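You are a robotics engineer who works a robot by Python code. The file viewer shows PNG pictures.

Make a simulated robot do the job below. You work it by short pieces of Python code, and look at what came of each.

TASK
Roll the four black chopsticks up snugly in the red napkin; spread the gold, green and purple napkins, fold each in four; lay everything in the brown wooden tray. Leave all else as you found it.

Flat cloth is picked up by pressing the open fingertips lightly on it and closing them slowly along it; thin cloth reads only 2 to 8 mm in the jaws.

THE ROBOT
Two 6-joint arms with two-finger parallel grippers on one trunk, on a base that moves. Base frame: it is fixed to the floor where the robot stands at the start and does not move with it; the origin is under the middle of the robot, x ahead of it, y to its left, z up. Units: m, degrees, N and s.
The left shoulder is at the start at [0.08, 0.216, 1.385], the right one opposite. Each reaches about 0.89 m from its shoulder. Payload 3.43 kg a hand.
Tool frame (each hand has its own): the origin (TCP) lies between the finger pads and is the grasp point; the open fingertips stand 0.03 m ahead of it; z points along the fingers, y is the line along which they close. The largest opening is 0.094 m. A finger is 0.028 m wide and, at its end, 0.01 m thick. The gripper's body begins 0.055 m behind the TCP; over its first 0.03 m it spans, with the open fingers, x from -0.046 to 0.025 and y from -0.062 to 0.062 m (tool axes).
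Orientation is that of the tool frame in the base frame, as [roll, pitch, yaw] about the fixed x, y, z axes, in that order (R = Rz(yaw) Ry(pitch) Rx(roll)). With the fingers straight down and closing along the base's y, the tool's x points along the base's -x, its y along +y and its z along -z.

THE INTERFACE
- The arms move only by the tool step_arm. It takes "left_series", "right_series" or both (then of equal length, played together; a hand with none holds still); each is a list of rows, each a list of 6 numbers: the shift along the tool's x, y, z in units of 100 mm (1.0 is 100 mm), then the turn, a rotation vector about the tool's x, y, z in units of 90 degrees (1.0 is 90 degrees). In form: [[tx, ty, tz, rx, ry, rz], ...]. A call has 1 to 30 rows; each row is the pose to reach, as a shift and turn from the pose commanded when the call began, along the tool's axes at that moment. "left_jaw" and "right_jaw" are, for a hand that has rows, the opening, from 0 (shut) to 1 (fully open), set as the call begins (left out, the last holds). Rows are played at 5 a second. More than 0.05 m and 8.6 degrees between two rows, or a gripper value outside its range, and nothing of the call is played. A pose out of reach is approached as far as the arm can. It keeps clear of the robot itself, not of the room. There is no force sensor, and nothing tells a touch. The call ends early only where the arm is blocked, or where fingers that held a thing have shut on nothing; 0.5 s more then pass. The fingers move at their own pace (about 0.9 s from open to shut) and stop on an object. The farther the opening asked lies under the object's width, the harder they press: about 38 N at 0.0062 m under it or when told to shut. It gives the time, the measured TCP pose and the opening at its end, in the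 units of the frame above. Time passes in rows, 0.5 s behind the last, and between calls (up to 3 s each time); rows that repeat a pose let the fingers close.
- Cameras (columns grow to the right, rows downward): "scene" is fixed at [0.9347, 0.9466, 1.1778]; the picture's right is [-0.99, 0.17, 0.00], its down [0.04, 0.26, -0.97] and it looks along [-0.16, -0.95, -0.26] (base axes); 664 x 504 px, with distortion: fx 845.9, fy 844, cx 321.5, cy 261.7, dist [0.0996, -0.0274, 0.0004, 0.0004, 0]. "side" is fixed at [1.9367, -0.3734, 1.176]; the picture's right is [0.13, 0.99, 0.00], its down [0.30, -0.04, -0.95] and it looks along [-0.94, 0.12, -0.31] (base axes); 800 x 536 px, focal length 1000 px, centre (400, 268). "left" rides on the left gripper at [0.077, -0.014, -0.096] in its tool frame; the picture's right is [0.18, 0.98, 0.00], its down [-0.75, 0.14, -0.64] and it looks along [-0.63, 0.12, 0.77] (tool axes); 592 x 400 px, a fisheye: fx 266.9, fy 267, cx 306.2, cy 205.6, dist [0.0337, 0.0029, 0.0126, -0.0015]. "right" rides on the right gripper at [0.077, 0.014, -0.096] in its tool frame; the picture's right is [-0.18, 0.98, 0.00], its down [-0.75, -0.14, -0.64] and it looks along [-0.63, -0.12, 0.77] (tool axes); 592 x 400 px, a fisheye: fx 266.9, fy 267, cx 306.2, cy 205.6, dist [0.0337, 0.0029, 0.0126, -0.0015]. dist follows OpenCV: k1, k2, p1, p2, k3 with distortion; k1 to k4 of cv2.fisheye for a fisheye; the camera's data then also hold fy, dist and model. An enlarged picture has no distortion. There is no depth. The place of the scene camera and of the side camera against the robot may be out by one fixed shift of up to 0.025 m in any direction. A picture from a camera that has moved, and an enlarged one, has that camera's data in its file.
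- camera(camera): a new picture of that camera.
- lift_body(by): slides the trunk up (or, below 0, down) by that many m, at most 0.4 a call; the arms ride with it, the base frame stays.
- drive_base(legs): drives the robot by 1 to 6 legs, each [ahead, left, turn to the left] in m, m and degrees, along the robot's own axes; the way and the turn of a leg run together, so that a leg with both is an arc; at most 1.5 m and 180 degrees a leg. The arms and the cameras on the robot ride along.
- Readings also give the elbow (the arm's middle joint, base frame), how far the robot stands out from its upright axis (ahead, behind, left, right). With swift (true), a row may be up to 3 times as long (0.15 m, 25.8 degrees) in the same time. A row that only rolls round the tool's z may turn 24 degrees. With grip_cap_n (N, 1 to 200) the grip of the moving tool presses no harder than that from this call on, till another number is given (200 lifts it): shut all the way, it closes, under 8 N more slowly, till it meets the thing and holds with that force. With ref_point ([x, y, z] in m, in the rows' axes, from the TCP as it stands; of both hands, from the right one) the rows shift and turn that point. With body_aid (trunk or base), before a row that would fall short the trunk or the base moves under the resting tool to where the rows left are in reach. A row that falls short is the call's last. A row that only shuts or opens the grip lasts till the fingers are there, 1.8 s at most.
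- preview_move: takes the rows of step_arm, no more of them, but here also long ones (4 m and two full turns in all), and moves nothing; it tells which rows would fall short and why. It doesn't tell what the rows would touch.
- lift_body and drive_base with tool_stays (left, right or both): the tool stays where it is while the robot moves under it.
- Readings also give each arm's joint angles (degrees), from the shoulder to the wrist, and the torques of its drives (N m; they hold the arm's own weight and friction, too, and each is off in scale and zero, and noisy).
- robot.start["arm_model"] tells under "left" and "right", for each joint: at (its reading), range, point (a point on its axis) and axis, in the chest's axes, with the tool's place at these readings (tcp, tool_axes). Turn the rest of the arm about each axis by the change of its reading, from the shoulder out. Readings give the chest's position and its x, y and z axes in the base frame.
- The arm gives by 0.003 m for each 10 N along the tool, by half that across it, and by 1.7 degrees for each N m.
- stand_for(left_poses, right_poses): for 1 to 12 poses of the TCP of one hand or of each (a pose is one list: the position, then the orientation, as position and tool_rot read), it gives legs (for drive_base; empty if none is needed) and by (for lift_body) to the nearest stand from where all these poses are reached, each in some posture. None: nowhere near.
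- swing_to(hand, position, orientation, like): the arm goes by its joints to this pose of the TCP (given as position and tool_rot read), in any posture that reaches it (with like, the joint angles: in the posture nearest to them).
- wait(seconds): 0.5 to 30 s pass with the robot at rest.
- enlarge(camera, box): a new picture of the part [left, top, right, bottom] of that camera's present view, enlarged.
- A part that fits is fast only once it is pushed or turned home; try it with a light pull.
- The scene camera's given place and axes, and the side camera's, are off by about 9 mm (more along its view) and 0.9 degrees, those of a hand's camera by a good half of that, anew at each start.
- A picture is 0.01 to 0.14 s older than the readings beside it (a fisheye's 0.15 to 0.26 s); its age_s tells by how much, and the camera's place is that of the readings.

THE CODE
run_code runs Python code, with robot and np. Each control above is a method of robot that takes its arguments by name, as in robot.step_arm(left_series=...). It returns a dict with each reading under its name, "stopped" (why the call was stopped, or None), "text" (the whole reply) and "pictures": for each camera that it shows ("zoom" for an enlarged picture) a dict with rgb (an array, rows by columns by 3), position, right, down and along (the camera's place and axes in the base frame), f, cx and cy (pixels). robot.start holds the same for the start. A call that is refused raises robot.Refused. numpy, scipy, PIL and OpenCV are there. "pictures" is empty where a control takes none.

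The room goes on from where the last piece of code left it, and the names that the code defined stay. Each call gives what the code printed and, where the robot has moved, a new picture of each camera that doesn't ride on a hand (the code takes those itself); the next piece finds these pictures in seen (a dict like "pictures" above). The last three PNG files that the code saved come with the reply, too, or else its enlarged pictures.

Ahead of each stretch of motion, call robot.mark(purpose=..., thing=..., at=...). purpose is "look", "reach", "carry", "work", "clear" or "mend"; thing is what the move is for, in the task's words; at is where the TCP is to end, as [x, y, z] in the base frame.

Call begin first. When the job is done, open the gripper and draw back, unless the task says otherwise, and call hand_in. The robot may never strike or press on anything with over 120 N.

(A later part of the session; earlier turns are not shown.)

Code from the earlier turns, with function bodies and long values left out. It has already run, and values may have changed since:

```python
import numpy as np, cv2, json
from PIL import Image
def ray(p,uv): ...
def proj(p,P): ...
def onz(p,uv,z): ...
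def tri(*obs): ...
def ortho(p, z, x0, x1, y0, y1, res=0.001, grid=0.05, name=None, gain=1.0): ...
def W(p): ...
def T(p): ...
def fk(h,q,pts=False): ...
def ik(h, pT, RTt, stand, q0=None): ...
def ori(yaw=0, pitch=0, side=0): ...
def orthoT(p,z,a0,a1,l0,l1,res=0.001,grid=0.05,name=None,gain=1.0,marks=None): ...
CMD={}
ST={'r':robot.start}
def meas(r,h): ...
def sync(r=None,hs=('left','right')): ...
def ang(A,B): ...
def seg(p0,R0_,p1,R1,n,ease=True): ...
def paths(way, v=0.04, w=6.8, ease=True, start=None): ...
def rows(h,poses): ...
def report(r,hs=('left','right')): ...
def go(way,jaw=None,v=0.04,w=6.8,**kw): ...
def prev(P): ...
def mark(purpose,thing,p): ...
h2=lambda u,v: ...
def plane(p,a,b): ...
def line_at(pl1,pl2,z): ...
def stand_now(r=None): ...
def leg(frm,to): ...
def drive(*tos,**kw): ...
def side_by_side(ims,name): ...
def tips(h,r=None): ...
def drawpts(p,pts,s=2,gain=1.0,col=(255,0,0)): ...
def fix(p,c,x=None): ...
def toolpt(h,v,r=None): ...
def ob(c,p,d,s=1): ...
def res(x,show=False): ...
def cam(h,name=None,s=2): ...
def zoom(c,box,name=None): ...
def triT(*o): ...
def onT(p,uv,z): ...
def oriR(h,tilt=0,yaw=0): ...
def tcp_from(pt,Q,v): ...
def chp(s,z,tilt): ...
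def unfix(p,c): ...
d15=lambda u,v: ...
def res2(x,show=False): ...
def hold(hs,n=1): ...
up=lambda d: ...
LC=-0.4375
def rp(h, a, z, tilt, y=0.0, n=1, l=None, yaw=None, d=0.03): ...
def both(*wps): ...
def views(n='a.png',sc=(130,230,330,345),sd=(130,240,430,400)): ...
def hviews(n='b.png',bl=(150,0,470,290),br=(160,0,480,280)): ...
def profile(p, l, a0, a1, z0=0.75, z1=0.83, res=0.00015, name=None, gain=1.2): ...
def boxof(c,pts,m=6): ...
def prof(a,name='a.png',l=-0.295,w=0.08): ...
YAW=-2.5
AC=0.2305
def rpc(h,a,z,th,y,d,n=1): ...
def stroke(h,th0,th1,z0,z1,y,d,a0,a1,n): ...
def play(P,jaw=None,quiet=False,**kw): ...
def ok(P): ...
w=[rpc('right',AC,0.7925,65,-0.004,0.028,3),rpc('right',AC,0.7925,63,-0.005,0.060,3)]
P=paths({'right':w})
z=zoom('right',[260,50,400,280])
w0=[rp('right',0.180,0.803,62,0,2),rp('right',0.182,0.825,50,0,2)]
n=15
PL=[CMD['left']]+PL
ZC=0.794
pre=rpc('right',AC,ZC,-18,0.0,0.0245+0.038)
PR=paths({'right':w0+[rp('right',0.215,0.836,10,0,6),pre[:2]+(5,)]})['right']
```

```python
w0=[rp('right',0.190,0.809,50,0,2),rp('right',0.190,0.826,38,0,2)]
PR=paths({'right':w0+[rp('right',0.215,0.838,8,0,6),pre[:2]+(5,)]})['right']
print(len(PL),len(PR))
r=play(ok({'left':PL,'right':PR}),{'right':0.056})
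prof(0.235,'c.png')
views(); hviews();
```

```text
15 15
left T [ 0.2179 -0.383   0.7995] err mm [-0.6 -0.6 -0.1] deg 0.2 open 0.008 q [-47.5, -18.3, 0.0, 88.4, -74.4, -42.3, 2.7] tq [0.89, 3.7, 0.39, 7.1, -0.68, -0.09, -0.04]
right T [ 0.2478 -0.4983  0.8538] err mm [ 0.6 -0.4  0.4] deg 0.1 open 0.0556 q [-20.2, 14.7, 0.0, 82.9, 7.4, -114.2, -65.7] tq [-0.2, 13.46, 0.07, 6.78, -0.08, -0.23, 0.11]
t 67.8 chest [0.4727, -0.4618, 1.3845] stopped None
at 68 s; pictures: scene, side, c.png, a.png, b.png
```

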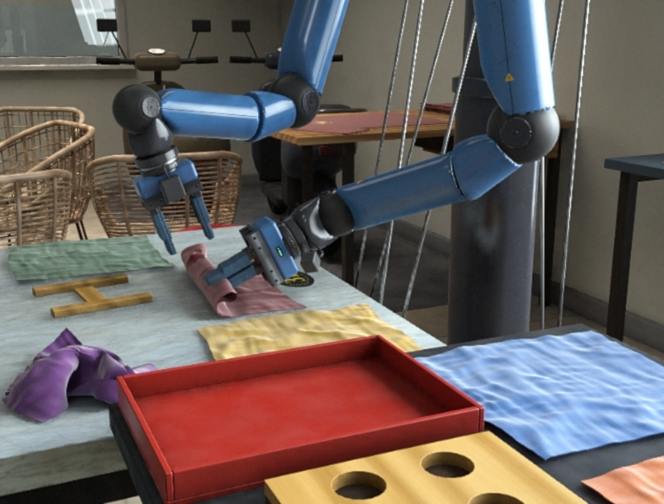

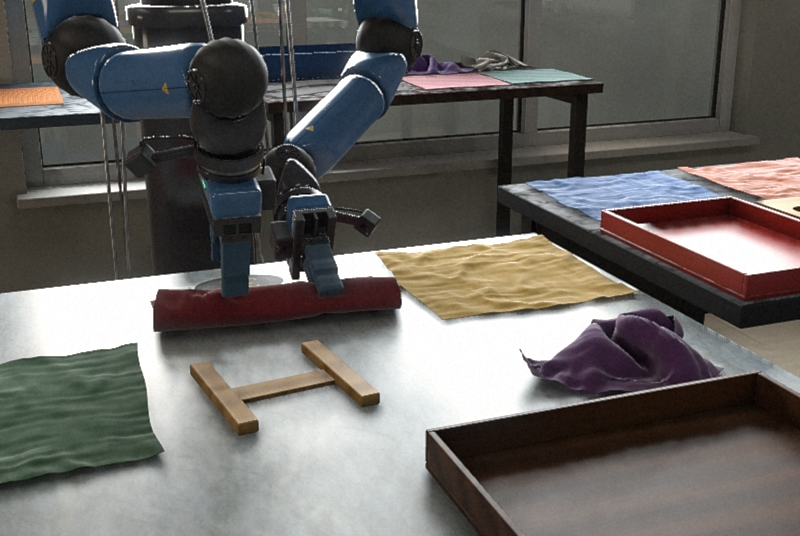

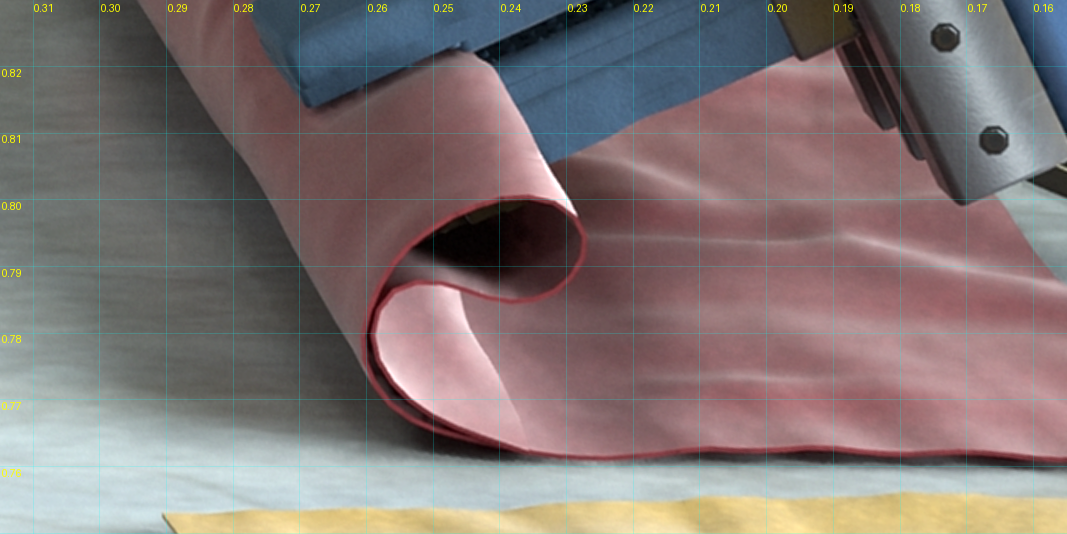

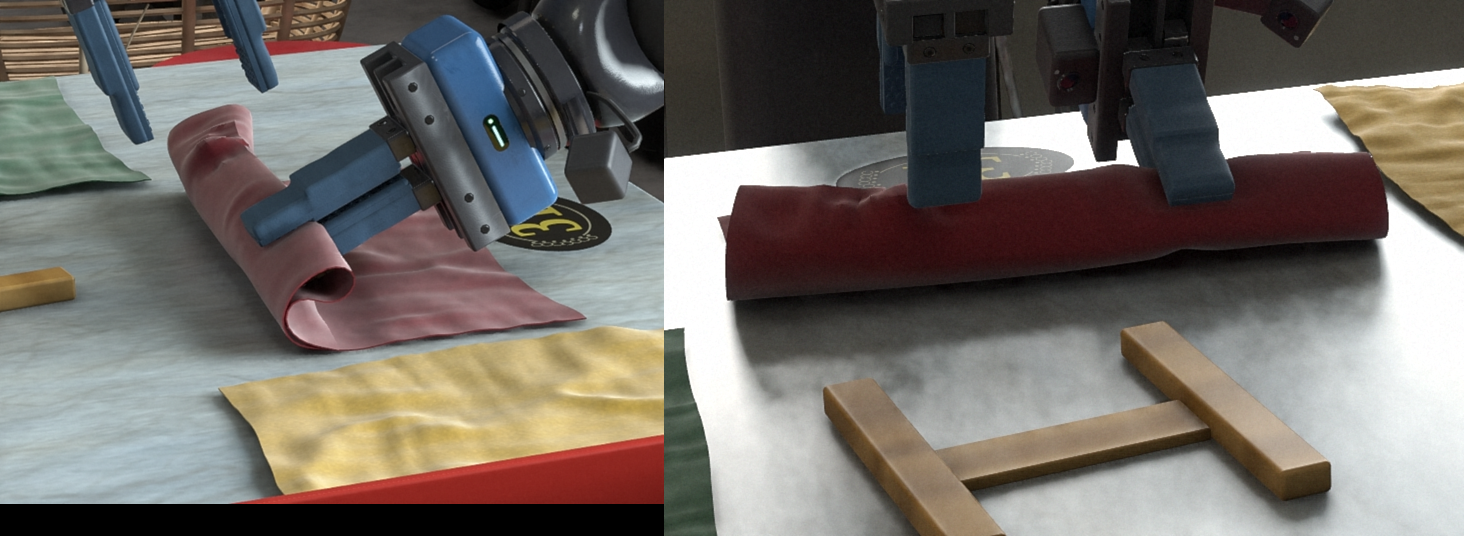

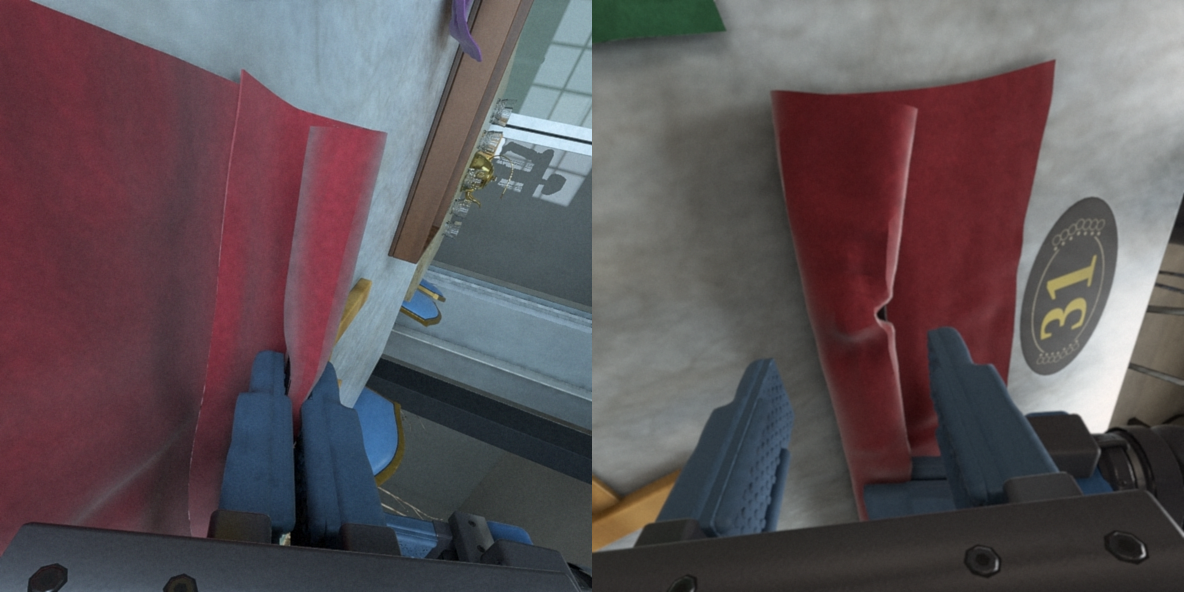

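```python
def packpts(a,z,phi,ls,hw=lambda l:0.0135-(l+0.44)*0.026,ht=0.0035):
    f=np.array([-np.cos(np.radians(phi)),0,-np.sin(np.radians(phi))]); nrm=np.array([-np.sin(np.radians(phi)),0,np.cos(np.radians(phi))]); o=[]
    for l in ls:
        c=np.array([a-(l-LC)*np.tan(np.radians(YAW)),l,z])
        for s1 in(1,-1):
            for s2 in(1,-1): o.append(c+f*s1*hw(l)+nrm*s2*ht)
    return W(o)
def check(phi,h,a=None,z=None,name='a.png'):
    pts=packpts(a or AC,z or ZC,phi,[-0.553,-0.497,-0.44,-0.383,-0.322])
    p1=zoom(h,(160,0,480,280)); p2=zoom('side',(130,240,430,400))
    side_by_side([np.array(drawpts(p1,pts,1.3,1.5,(0,255,0))),np.array(drawpts(p2,pts,1.3,1.5,(0,255,0)))],name)
check(155,'right')
```

```text
at 68 s; pictures: a.png
```

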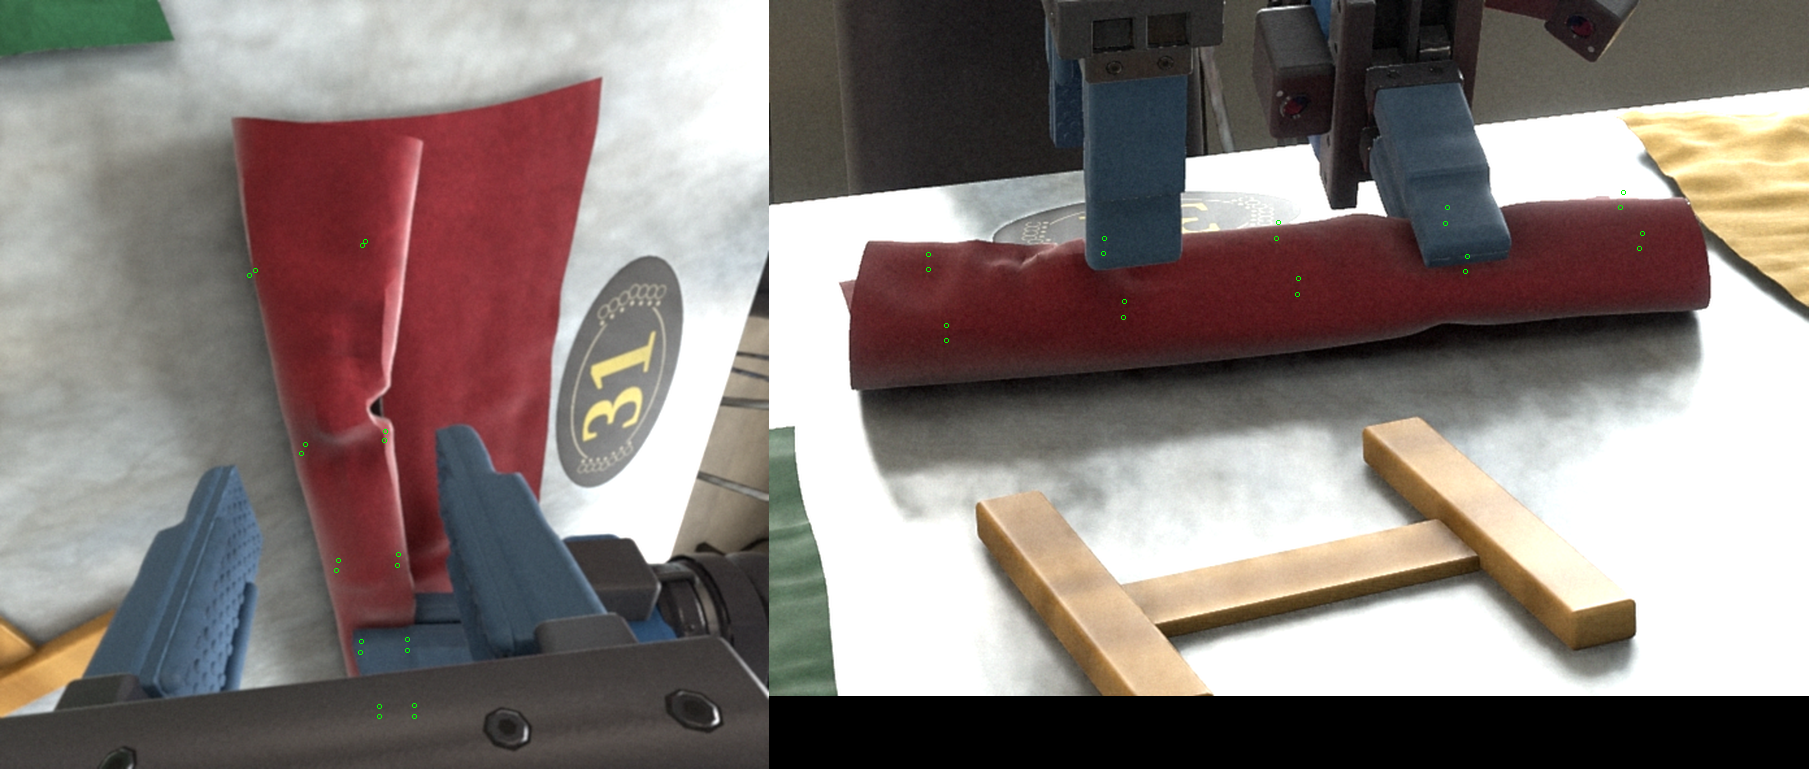

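```python
w=[rpc('right',AC,ZC,-22,0.0,0.040,2),rpc('right',AC,ZC,-25,0.0,0.023,3)]
mark('reach','red napkin with the chopsticks',w[-1][0])
r=play(ok(paths({'right':w})))
r=play(hold(['right'],8),{'right':0.0},grip_cap_n=6.5)
views(); hviews();
```

```text
right T [ 0.2386 -0.497   0.8143] err mm [ 1.   0.4 -0.5] deg 0.1 open 0.0556 q [-19.6, 17.6, 0.0, 70.1, 9.7, -110.8, -66.8] tq [0.3, 13.46, -0.06, 6.74, 0.01, -0.42, 0.07]
t 69.4 chest [0.473, -0.4615, 1.3845] stopped None
right T [ 0.2385 -0.4975  0.8147] err mm [ 0.9 -0.1 -0.1] deg 0.3 open 0.0304 q [-19.6, 17.5, 0.0, 70.2, 9.6, -110.9, -66.5] tq [0.18, 14.5, 0.03, 7.46, 0.2, -0.72, -0.09]
t 73.8 chest [0.4731, -0.4616, 1.3845] stopped None
at 75 s; pictures: scene, side, a.png, b.png
```

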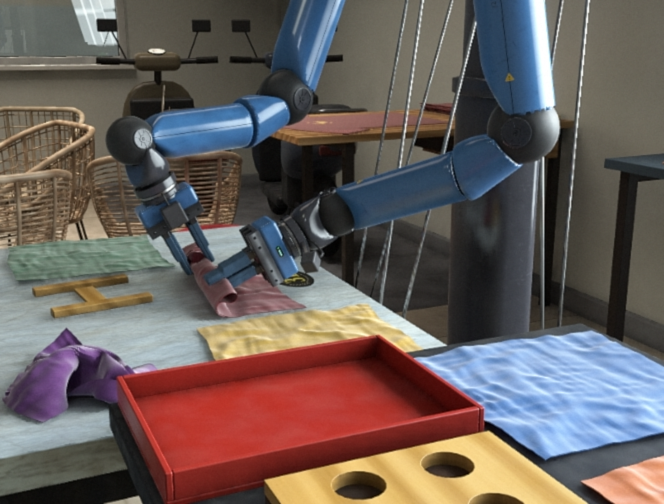

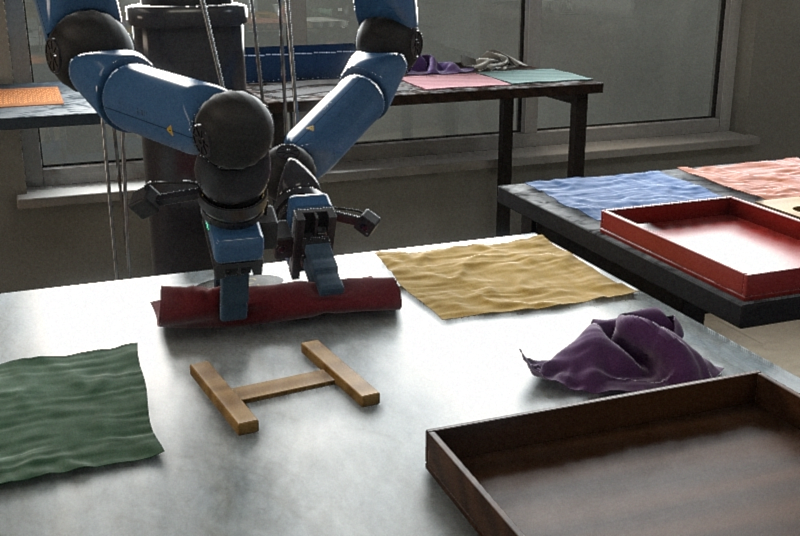

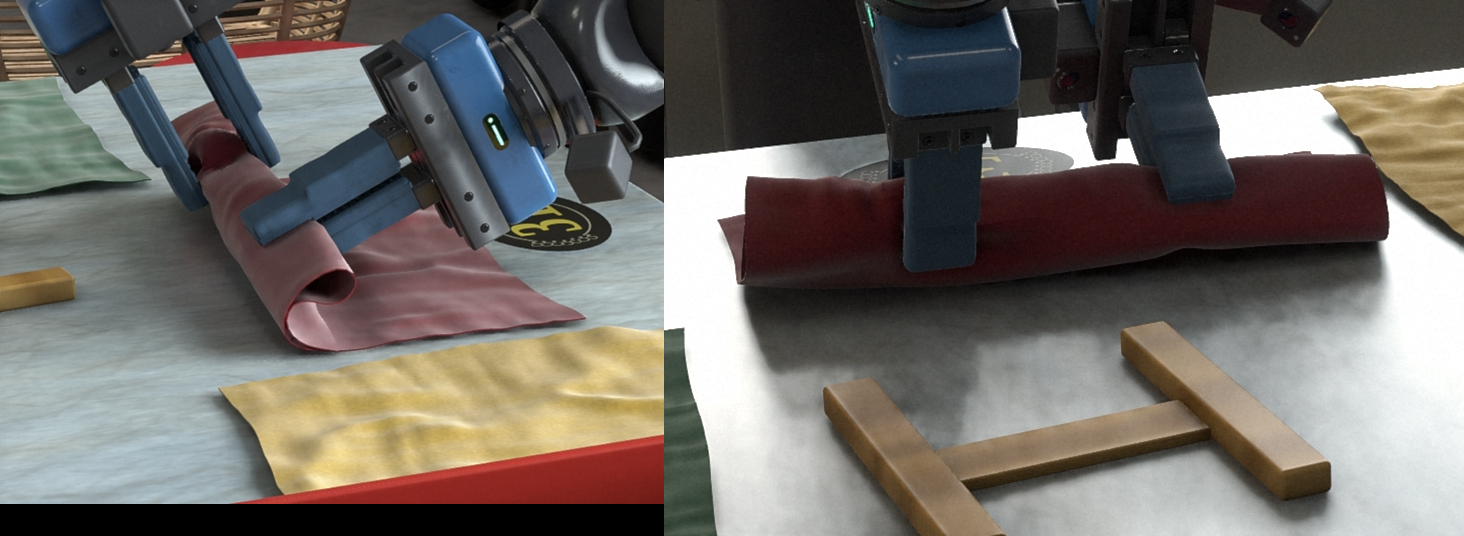

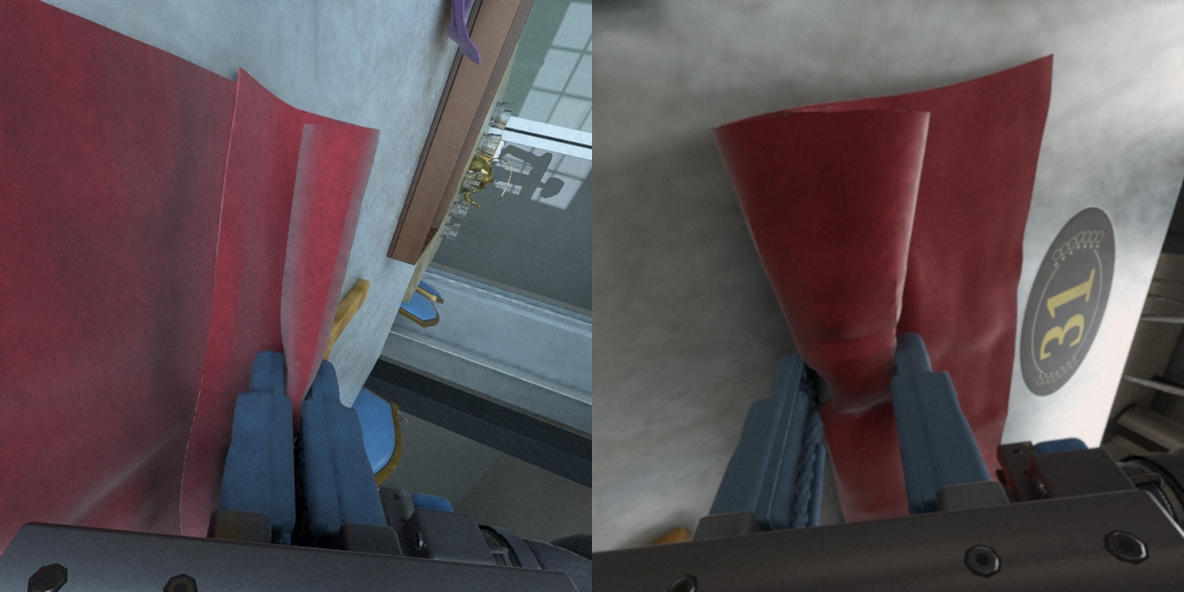

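```python
w=[rpc('left',AC,ZC,65,0.0,0.0155,3),rpc('left',AC,ZC,62,0.0,0.050,3)]
mark('clear','red napkin with the chopsticks',w[-1][0])
r=play(ok(paths({'left':w})),{'left':0.021})
prof(0.235,'c.png')
views(); hviews();
```

```text
left T [ 0.1882 -0.3814  0.8175] err mm [-0.5 -0.3  0. ] deg 0.4 open 0.0208 q [-52.5, -22.7, 0.0, 97.1, -65.7, -48.0, -4.1] tq [0.7, 1.85, 0.43, 6.74, -0.83, 0.13, 0.03]
t 77.3 chest [0.473, -0.4616, 1.3845] stopped None
at 79 s; pictures: scene, side, c.png, a.png, b.png
```

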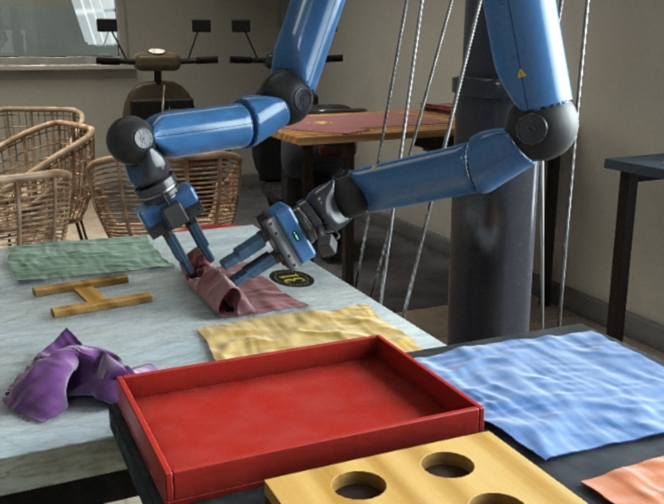

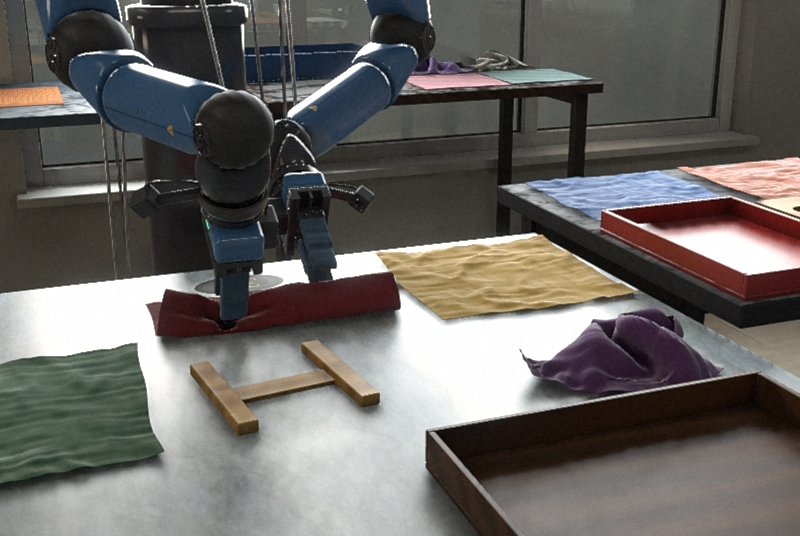

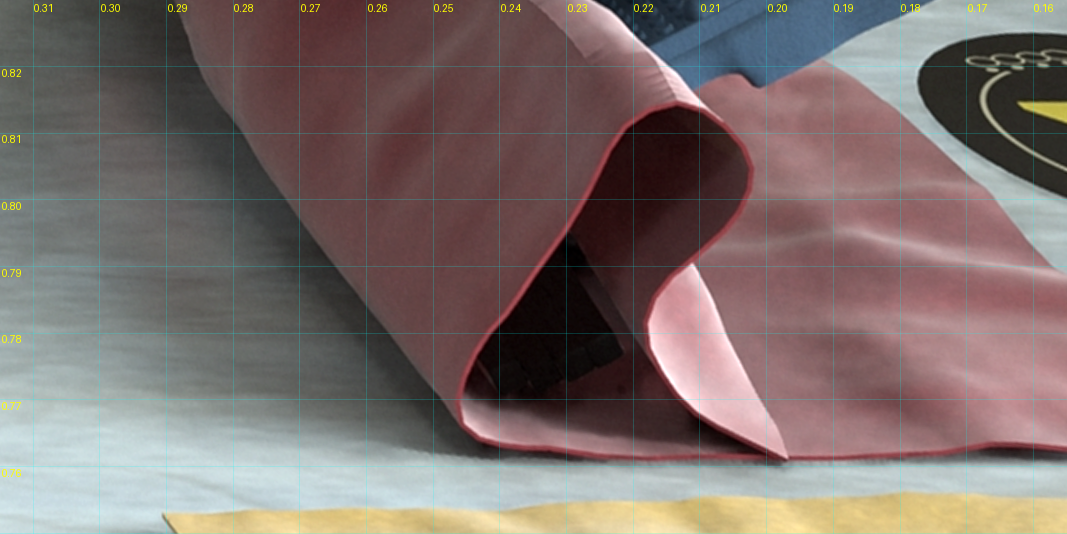

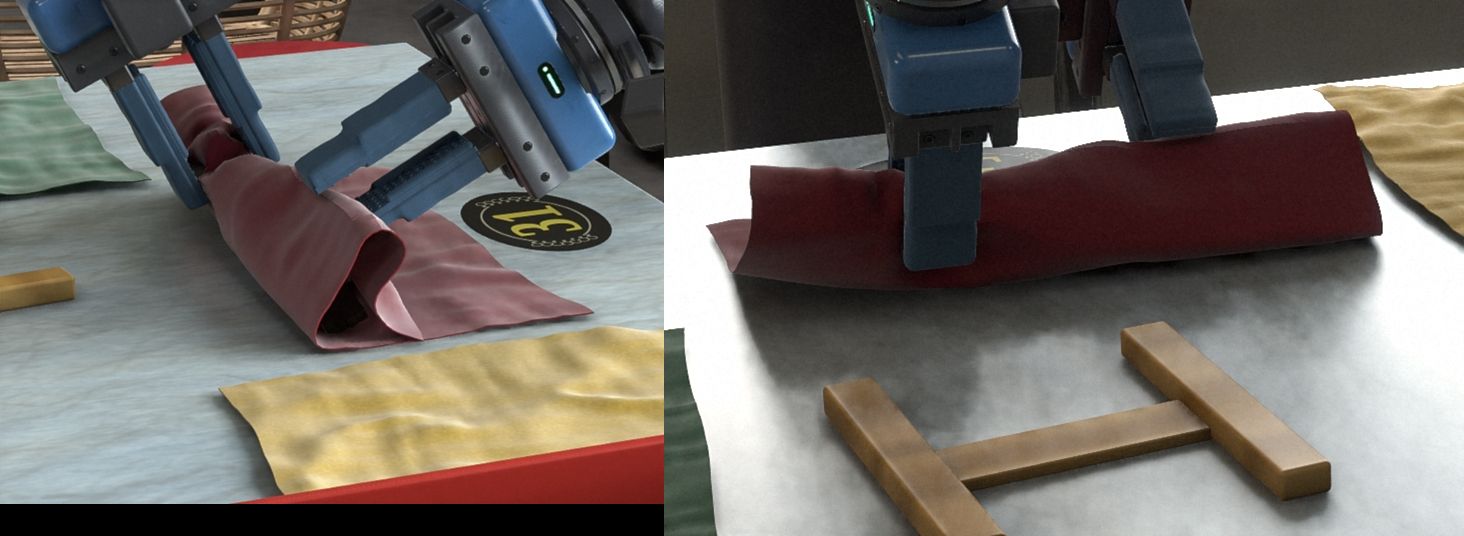

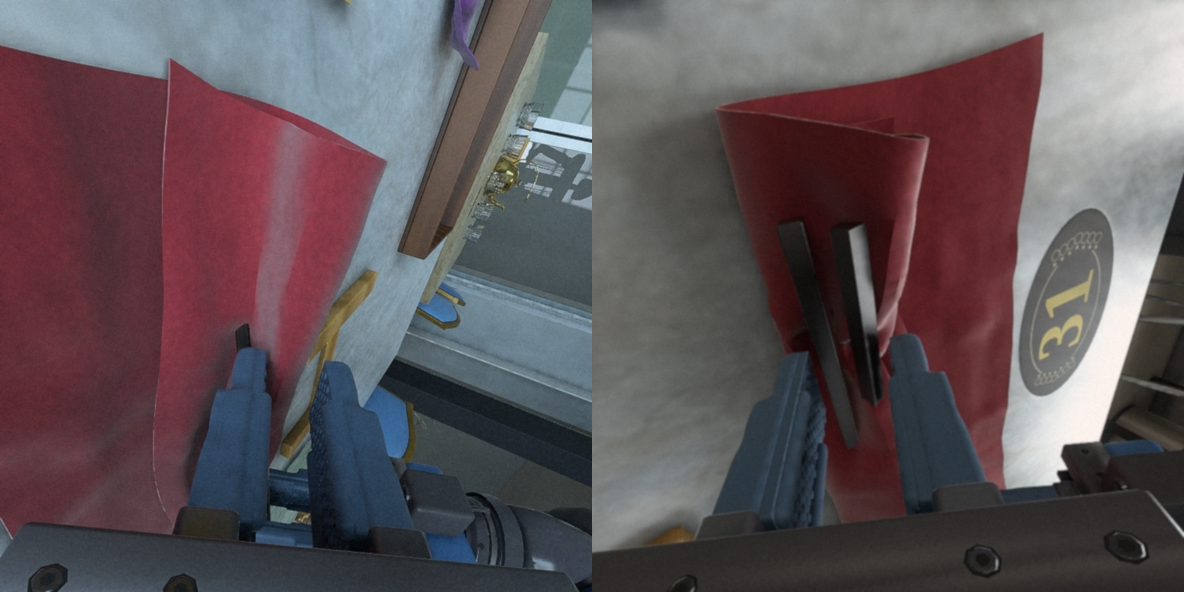

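```python
def big(c,box,name,g=1.4,sz=None):
    z=zoom(c,box); I=Image.fromarray(np.clip(z['rgb']*g,0,255).astype(np.uint8))
    s=1000/I.width; I.resize((1000,int(I.height*s)),Image.LANCZOS).save(name); return z
zb=big('right',[220,40,400,260],'a.png'); big('scene',[175,240,275,325],'b.png'); big('side',[140,260,300,360],'c.png')
```

```text
at 80 s; pictures: a.png, b.png, c.png
```

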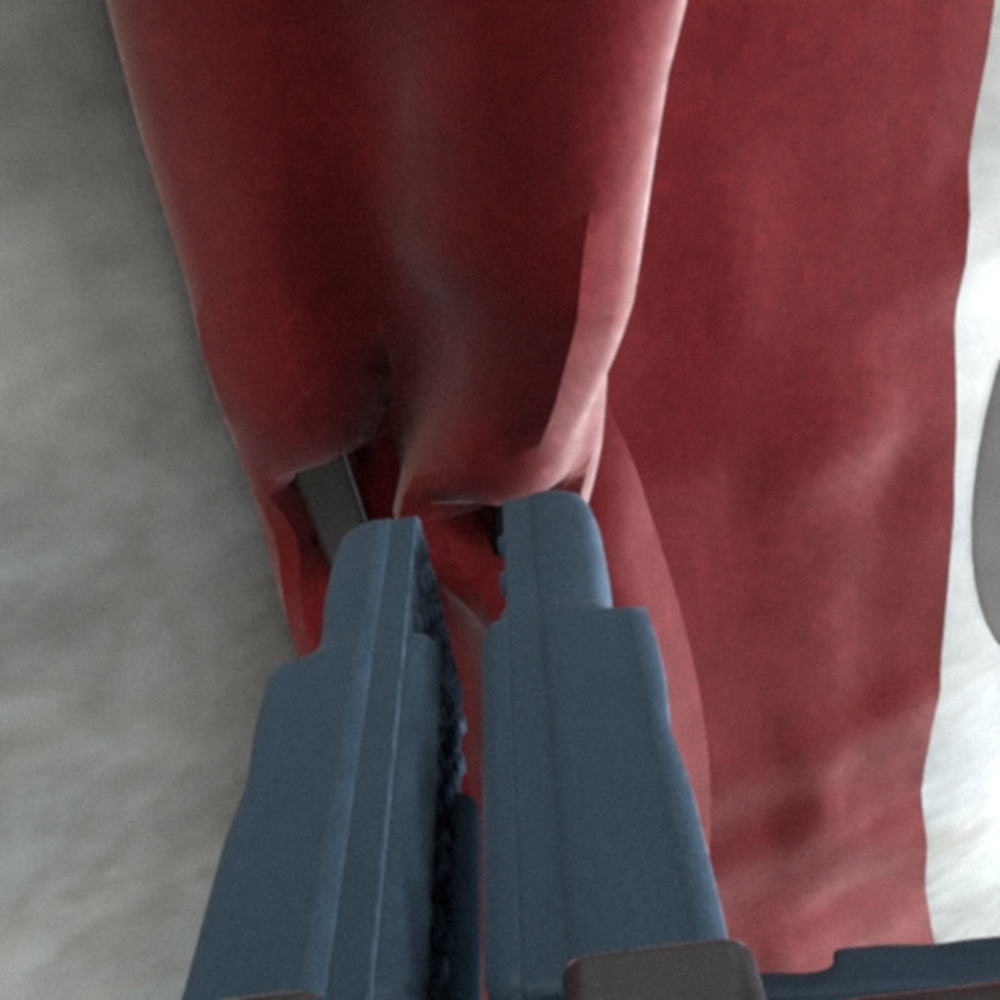

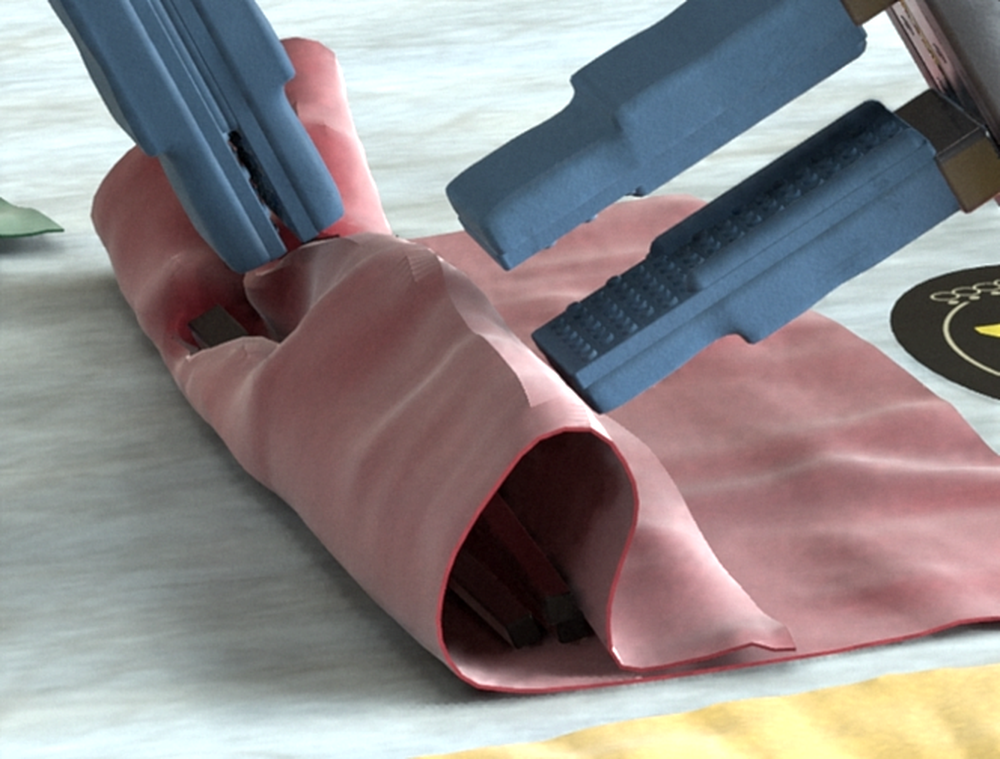

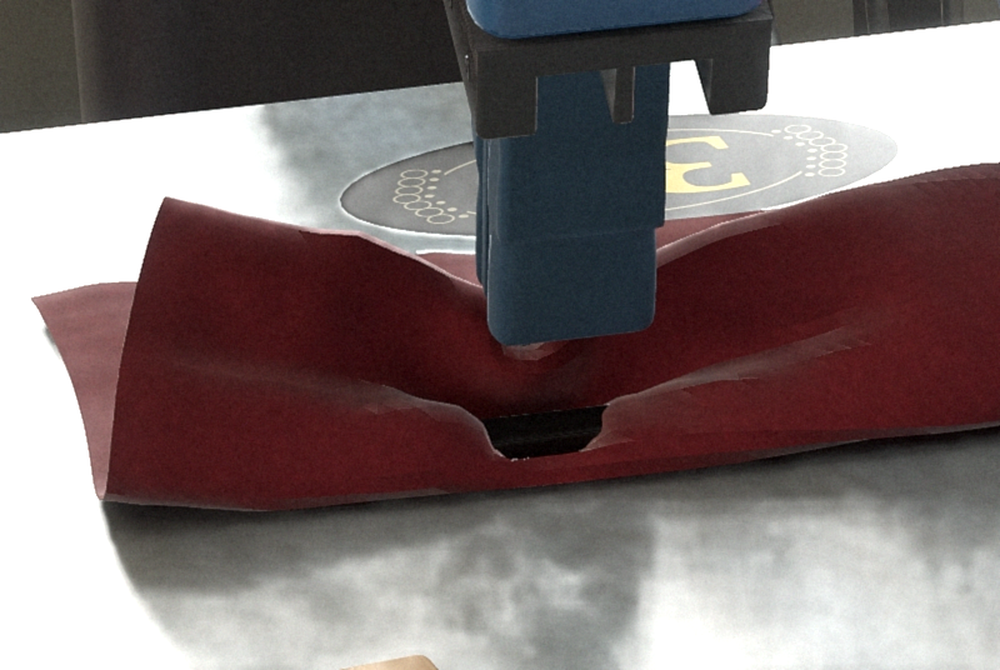

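```python
Lp=cam('left','a.png'); Rp=cam('right','b.png')
sc_,sd_=views('c.png')
print(ST['r']['right_opening'])
```

```text
0.0304
at 80 s; pictures: a.png, b.png, c.png
```

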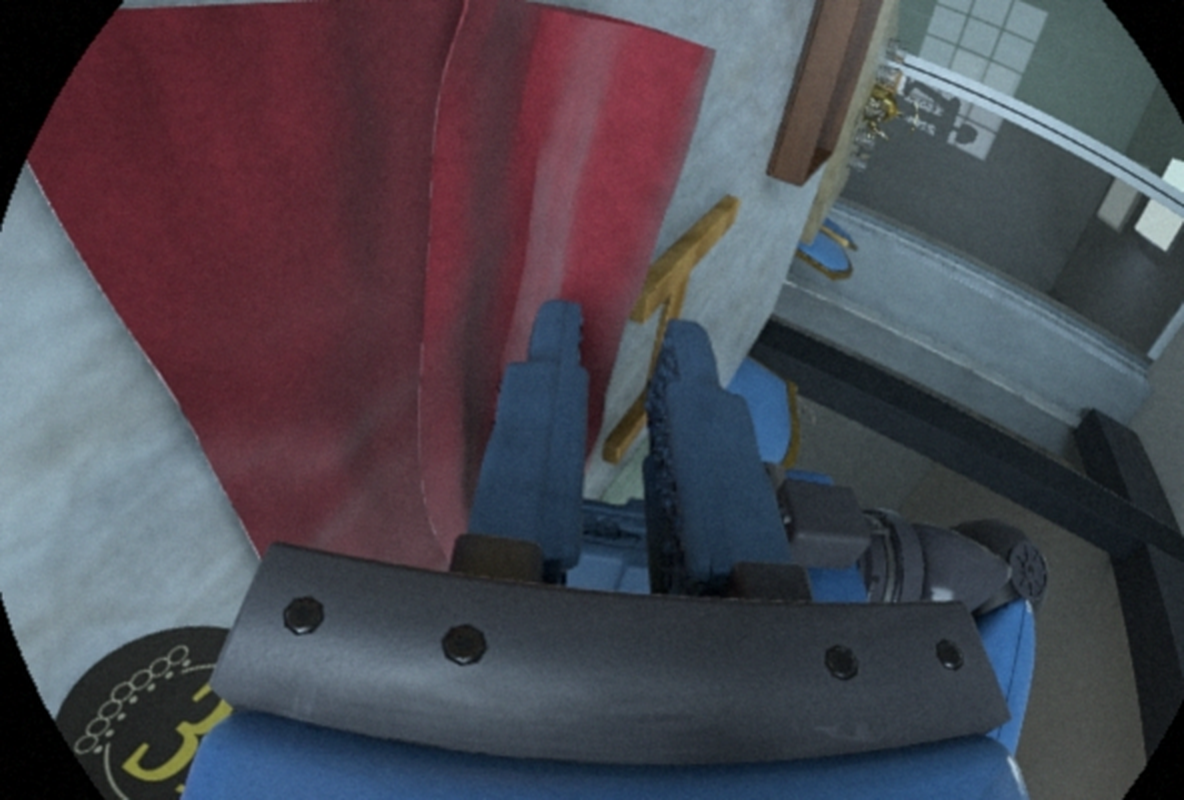

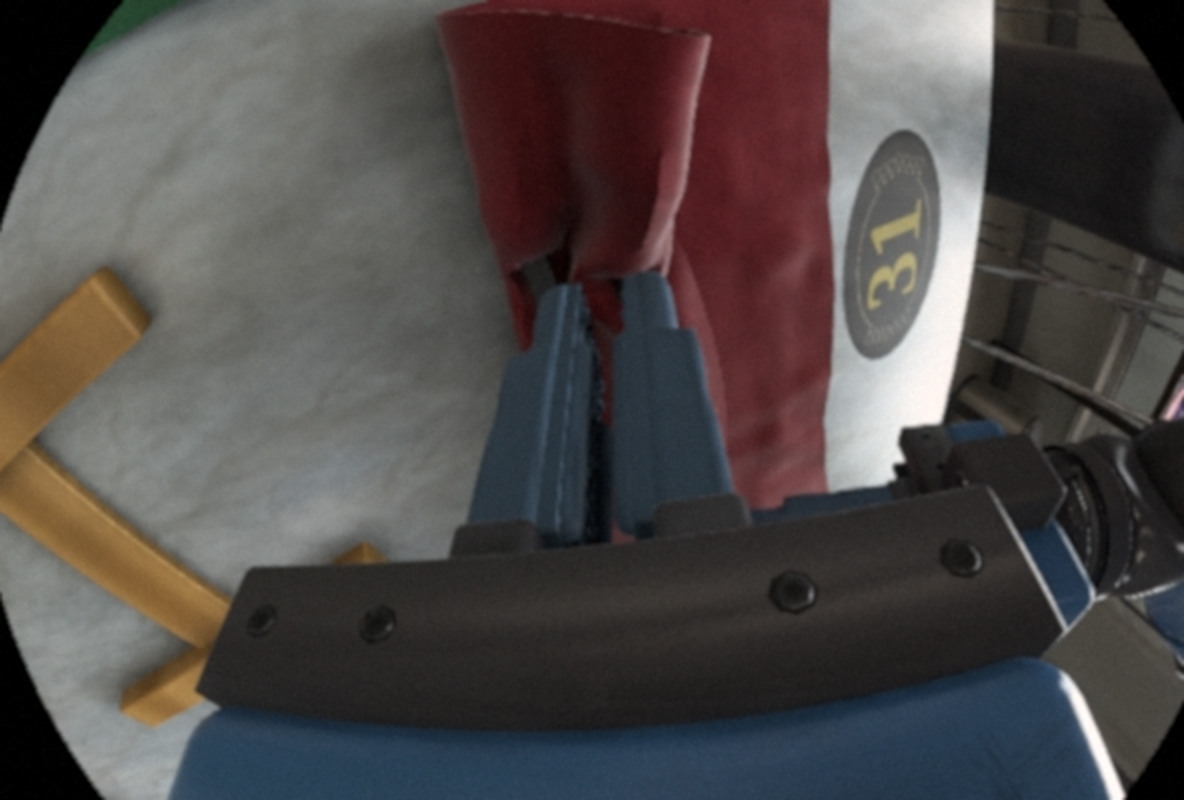

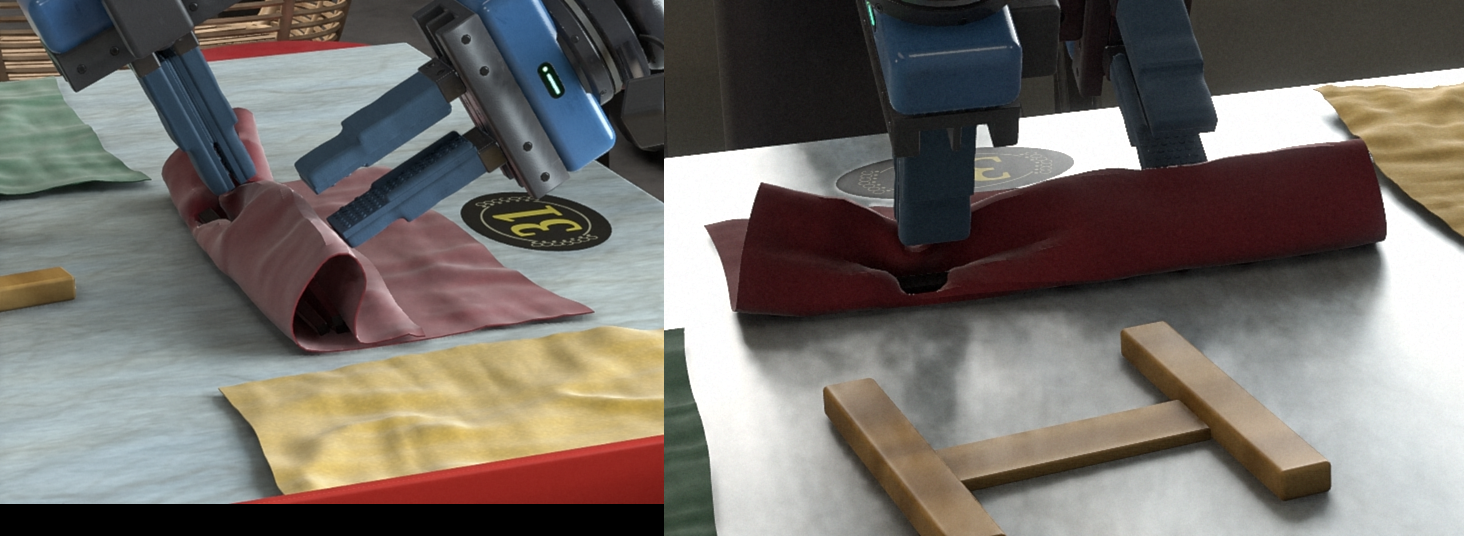

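```python
print('tail corners',onT(sc_,[(593,313)],0.761),onT(sd_,[(705-664,224)],0.761))
print('tail edge L',onT(Lp,[h2(28,162),h2(180,405),h2(260,558)],0.761))
print('tail edge R',onT(Rp,[h2(828,20),h2(830,200),h2(828,400),h2(826,490)],0.761))
print('rear fold',onT(sd_,[(738-664,312),(1000-664,288),(1385-664,240)],0.763))
```

```text
tail corners [[ 0.1123 -0.2991  0.761 ]] [[ 0.1131 -0.5765  0.761 ]]
tail edge L [[ 0.1155 -0.3144  0.761 ]
 [ 0.1239 -0.36    0.761 ]
 [ 0.1239 -0.4078  0.761 ]]
tail edge R [[ 0.1165 -0.5589  0.761 ]
 [ 0.1217 -0.4937  0.761 ]
 [ 0.1219 -0.3942  0.761 ]
 [ 0.1182 -0.3234  0.761 ]]
rear fold [[ 0.2314 -0.5787  0.763 ]
 [ 0.2444 -0.4721  0.763 ]
 [ 0.2498 -0.3005  0.763 ]]
at 80 s; pictures: none, as the robot has not moved
```

```python
YAW=-1.0; LH={'left':-0.360,'right':-0.512}
ZP=0.7597   # commanded tip height for a light press on one layer
wl=[rp('left',0.200,0.812,52,0,3,l=-0.378),rp('left',0.180,0.826,36,0,3,l=-0.37),rp('left',0.143,0.80,4,0,5),rp('left',0.143,0.768,0,0,2),rp('left',0.143,ZP,0,0,2)]
wr=[rp('right',0.232,0.795,-22,0,3,l=-0.497),rp('right',0.226,0.826,-12,0,3,l=-0.50),rp('right',0.146,0.815,0,0,5),rp('right',0.142,0.768,0,0,2),rp('right',0.142,ZP-0.0004,0,0,2)]
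P=paths({'left':wl,'right':wr})
mark('mend','red napkin',wr[-1][0])
r=play(ok(P),{'left':0.046,'right':0.046})
prof(0.225,'c.png')
views(); hviews();
```

```text
left T [ 0.1445 -0.3609  0.7912] err mm [ 0.1 -0.9  1.5] deg 0.1 open 0.0456 q [-28.7, -10.7, 0.0, 102.8, -0.1, -92.1, -62.0] tq [0.47, 4.53, 0.38, 5.85, -0.03, 0.04, 0.01]
right T [ 0.1411 -0.5117  0.7906] err mm [0.4 0.3 1.3] deg 0.1 open 0.046 q [-29.7, -10.6, 0.0, 102.6, 0.0, -92.1, -59.7] tq [-0.16, 4.24, 0.25, 6.78, -0.06, 0.05, 0.1]
t 83.8 chest [0.4724, -0.4618, 1.3846] stopped None
at 84 s; pictures: scene, side, c.png, a.png, b.png
```

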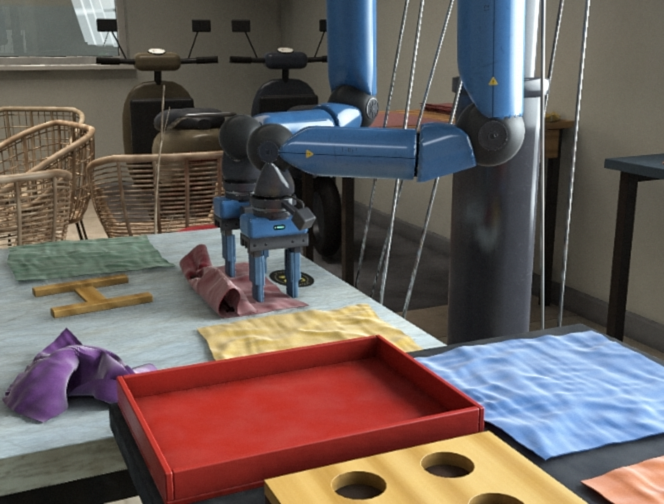

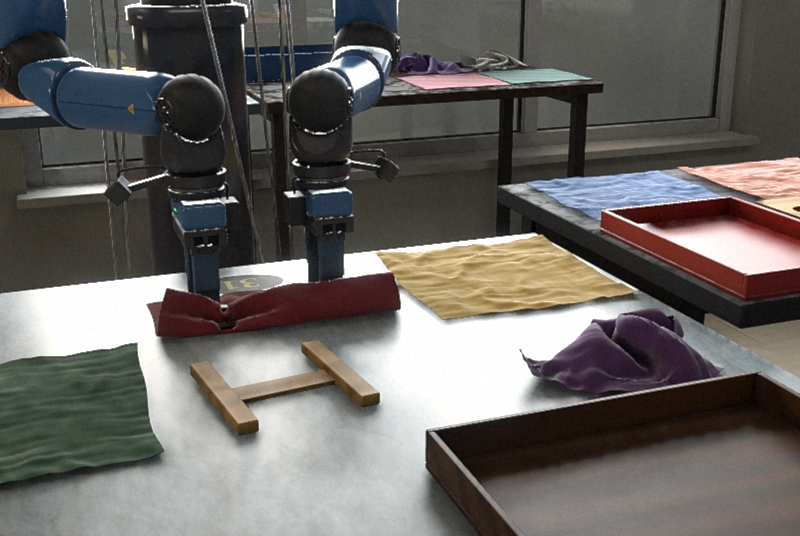

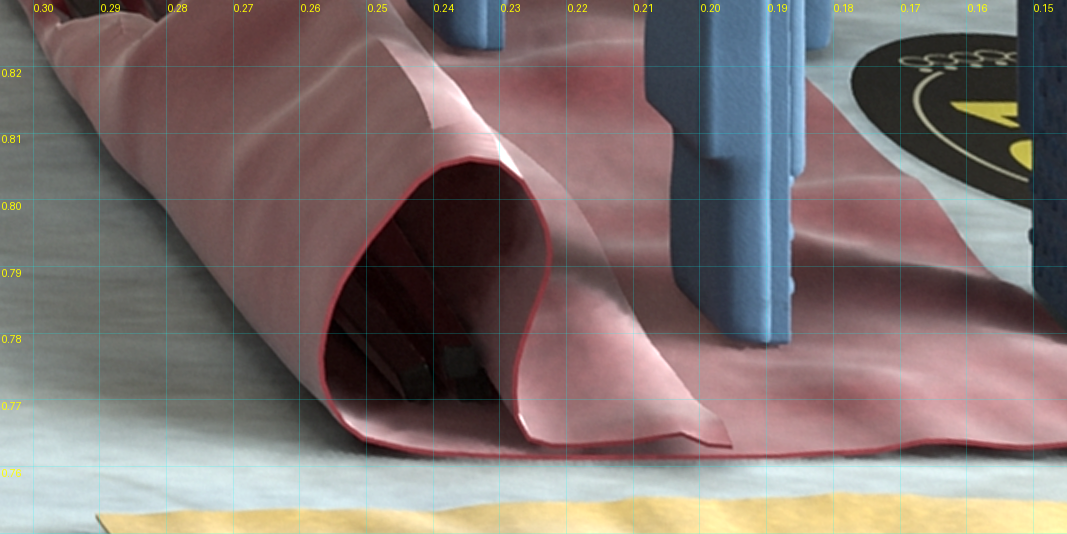

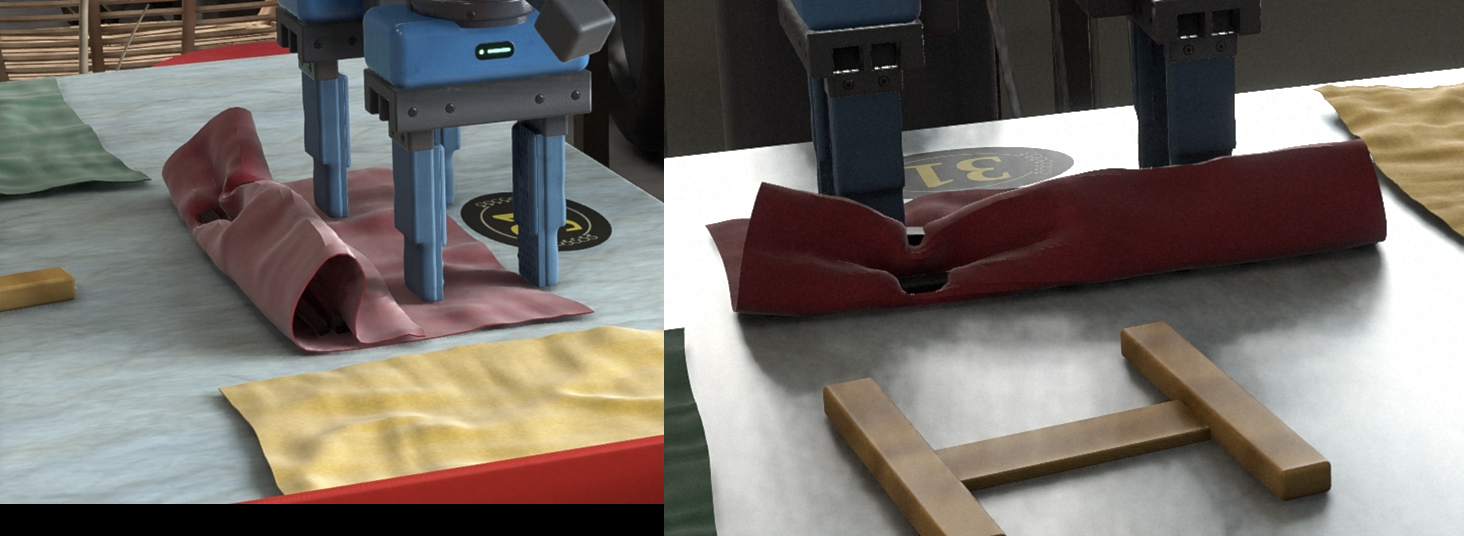

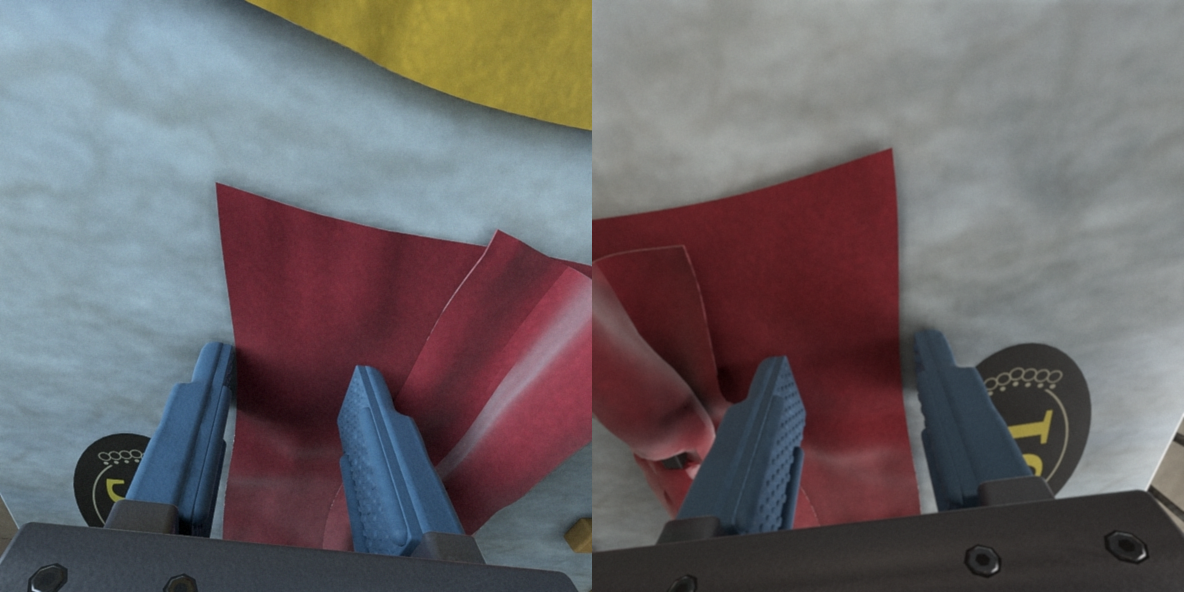

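```python
mark('mend','red napkin',CMD['right'][0])
r=play(hold(['left','right'],14),{'left':0.0,'right':0.0},grip_cap_n=7.5)
views(); hviews();
```

```text
left T [ 0.1443 -0.361   0.7912] err mm [-0.1 -1.   1.5] deg 0.3 open 0.002 q [-28.7, -10.9, 0.0, 103.0, -0.1, -91.8, -61.8] tq [0.61, 4.87, 0.49, 5.25, -0.01, -0.03, 0.02]
right T [ 0.1411 -0.5119  0.7906] err mm [0.4 0.1 1.3] deg 0.1 open 0.006 q [-29.7, -10.6, 0.0, 102.6, 0.0, -92.1, -59.7] tq [0.01, 3.97, 0.07, 6.06, -0.19, 0.16, 0.1]
t 90.2 chest [0.4725, -0.4618, 1.3846] stopped None
at 90 s; pictures: scene, side, a.png, b.png
```

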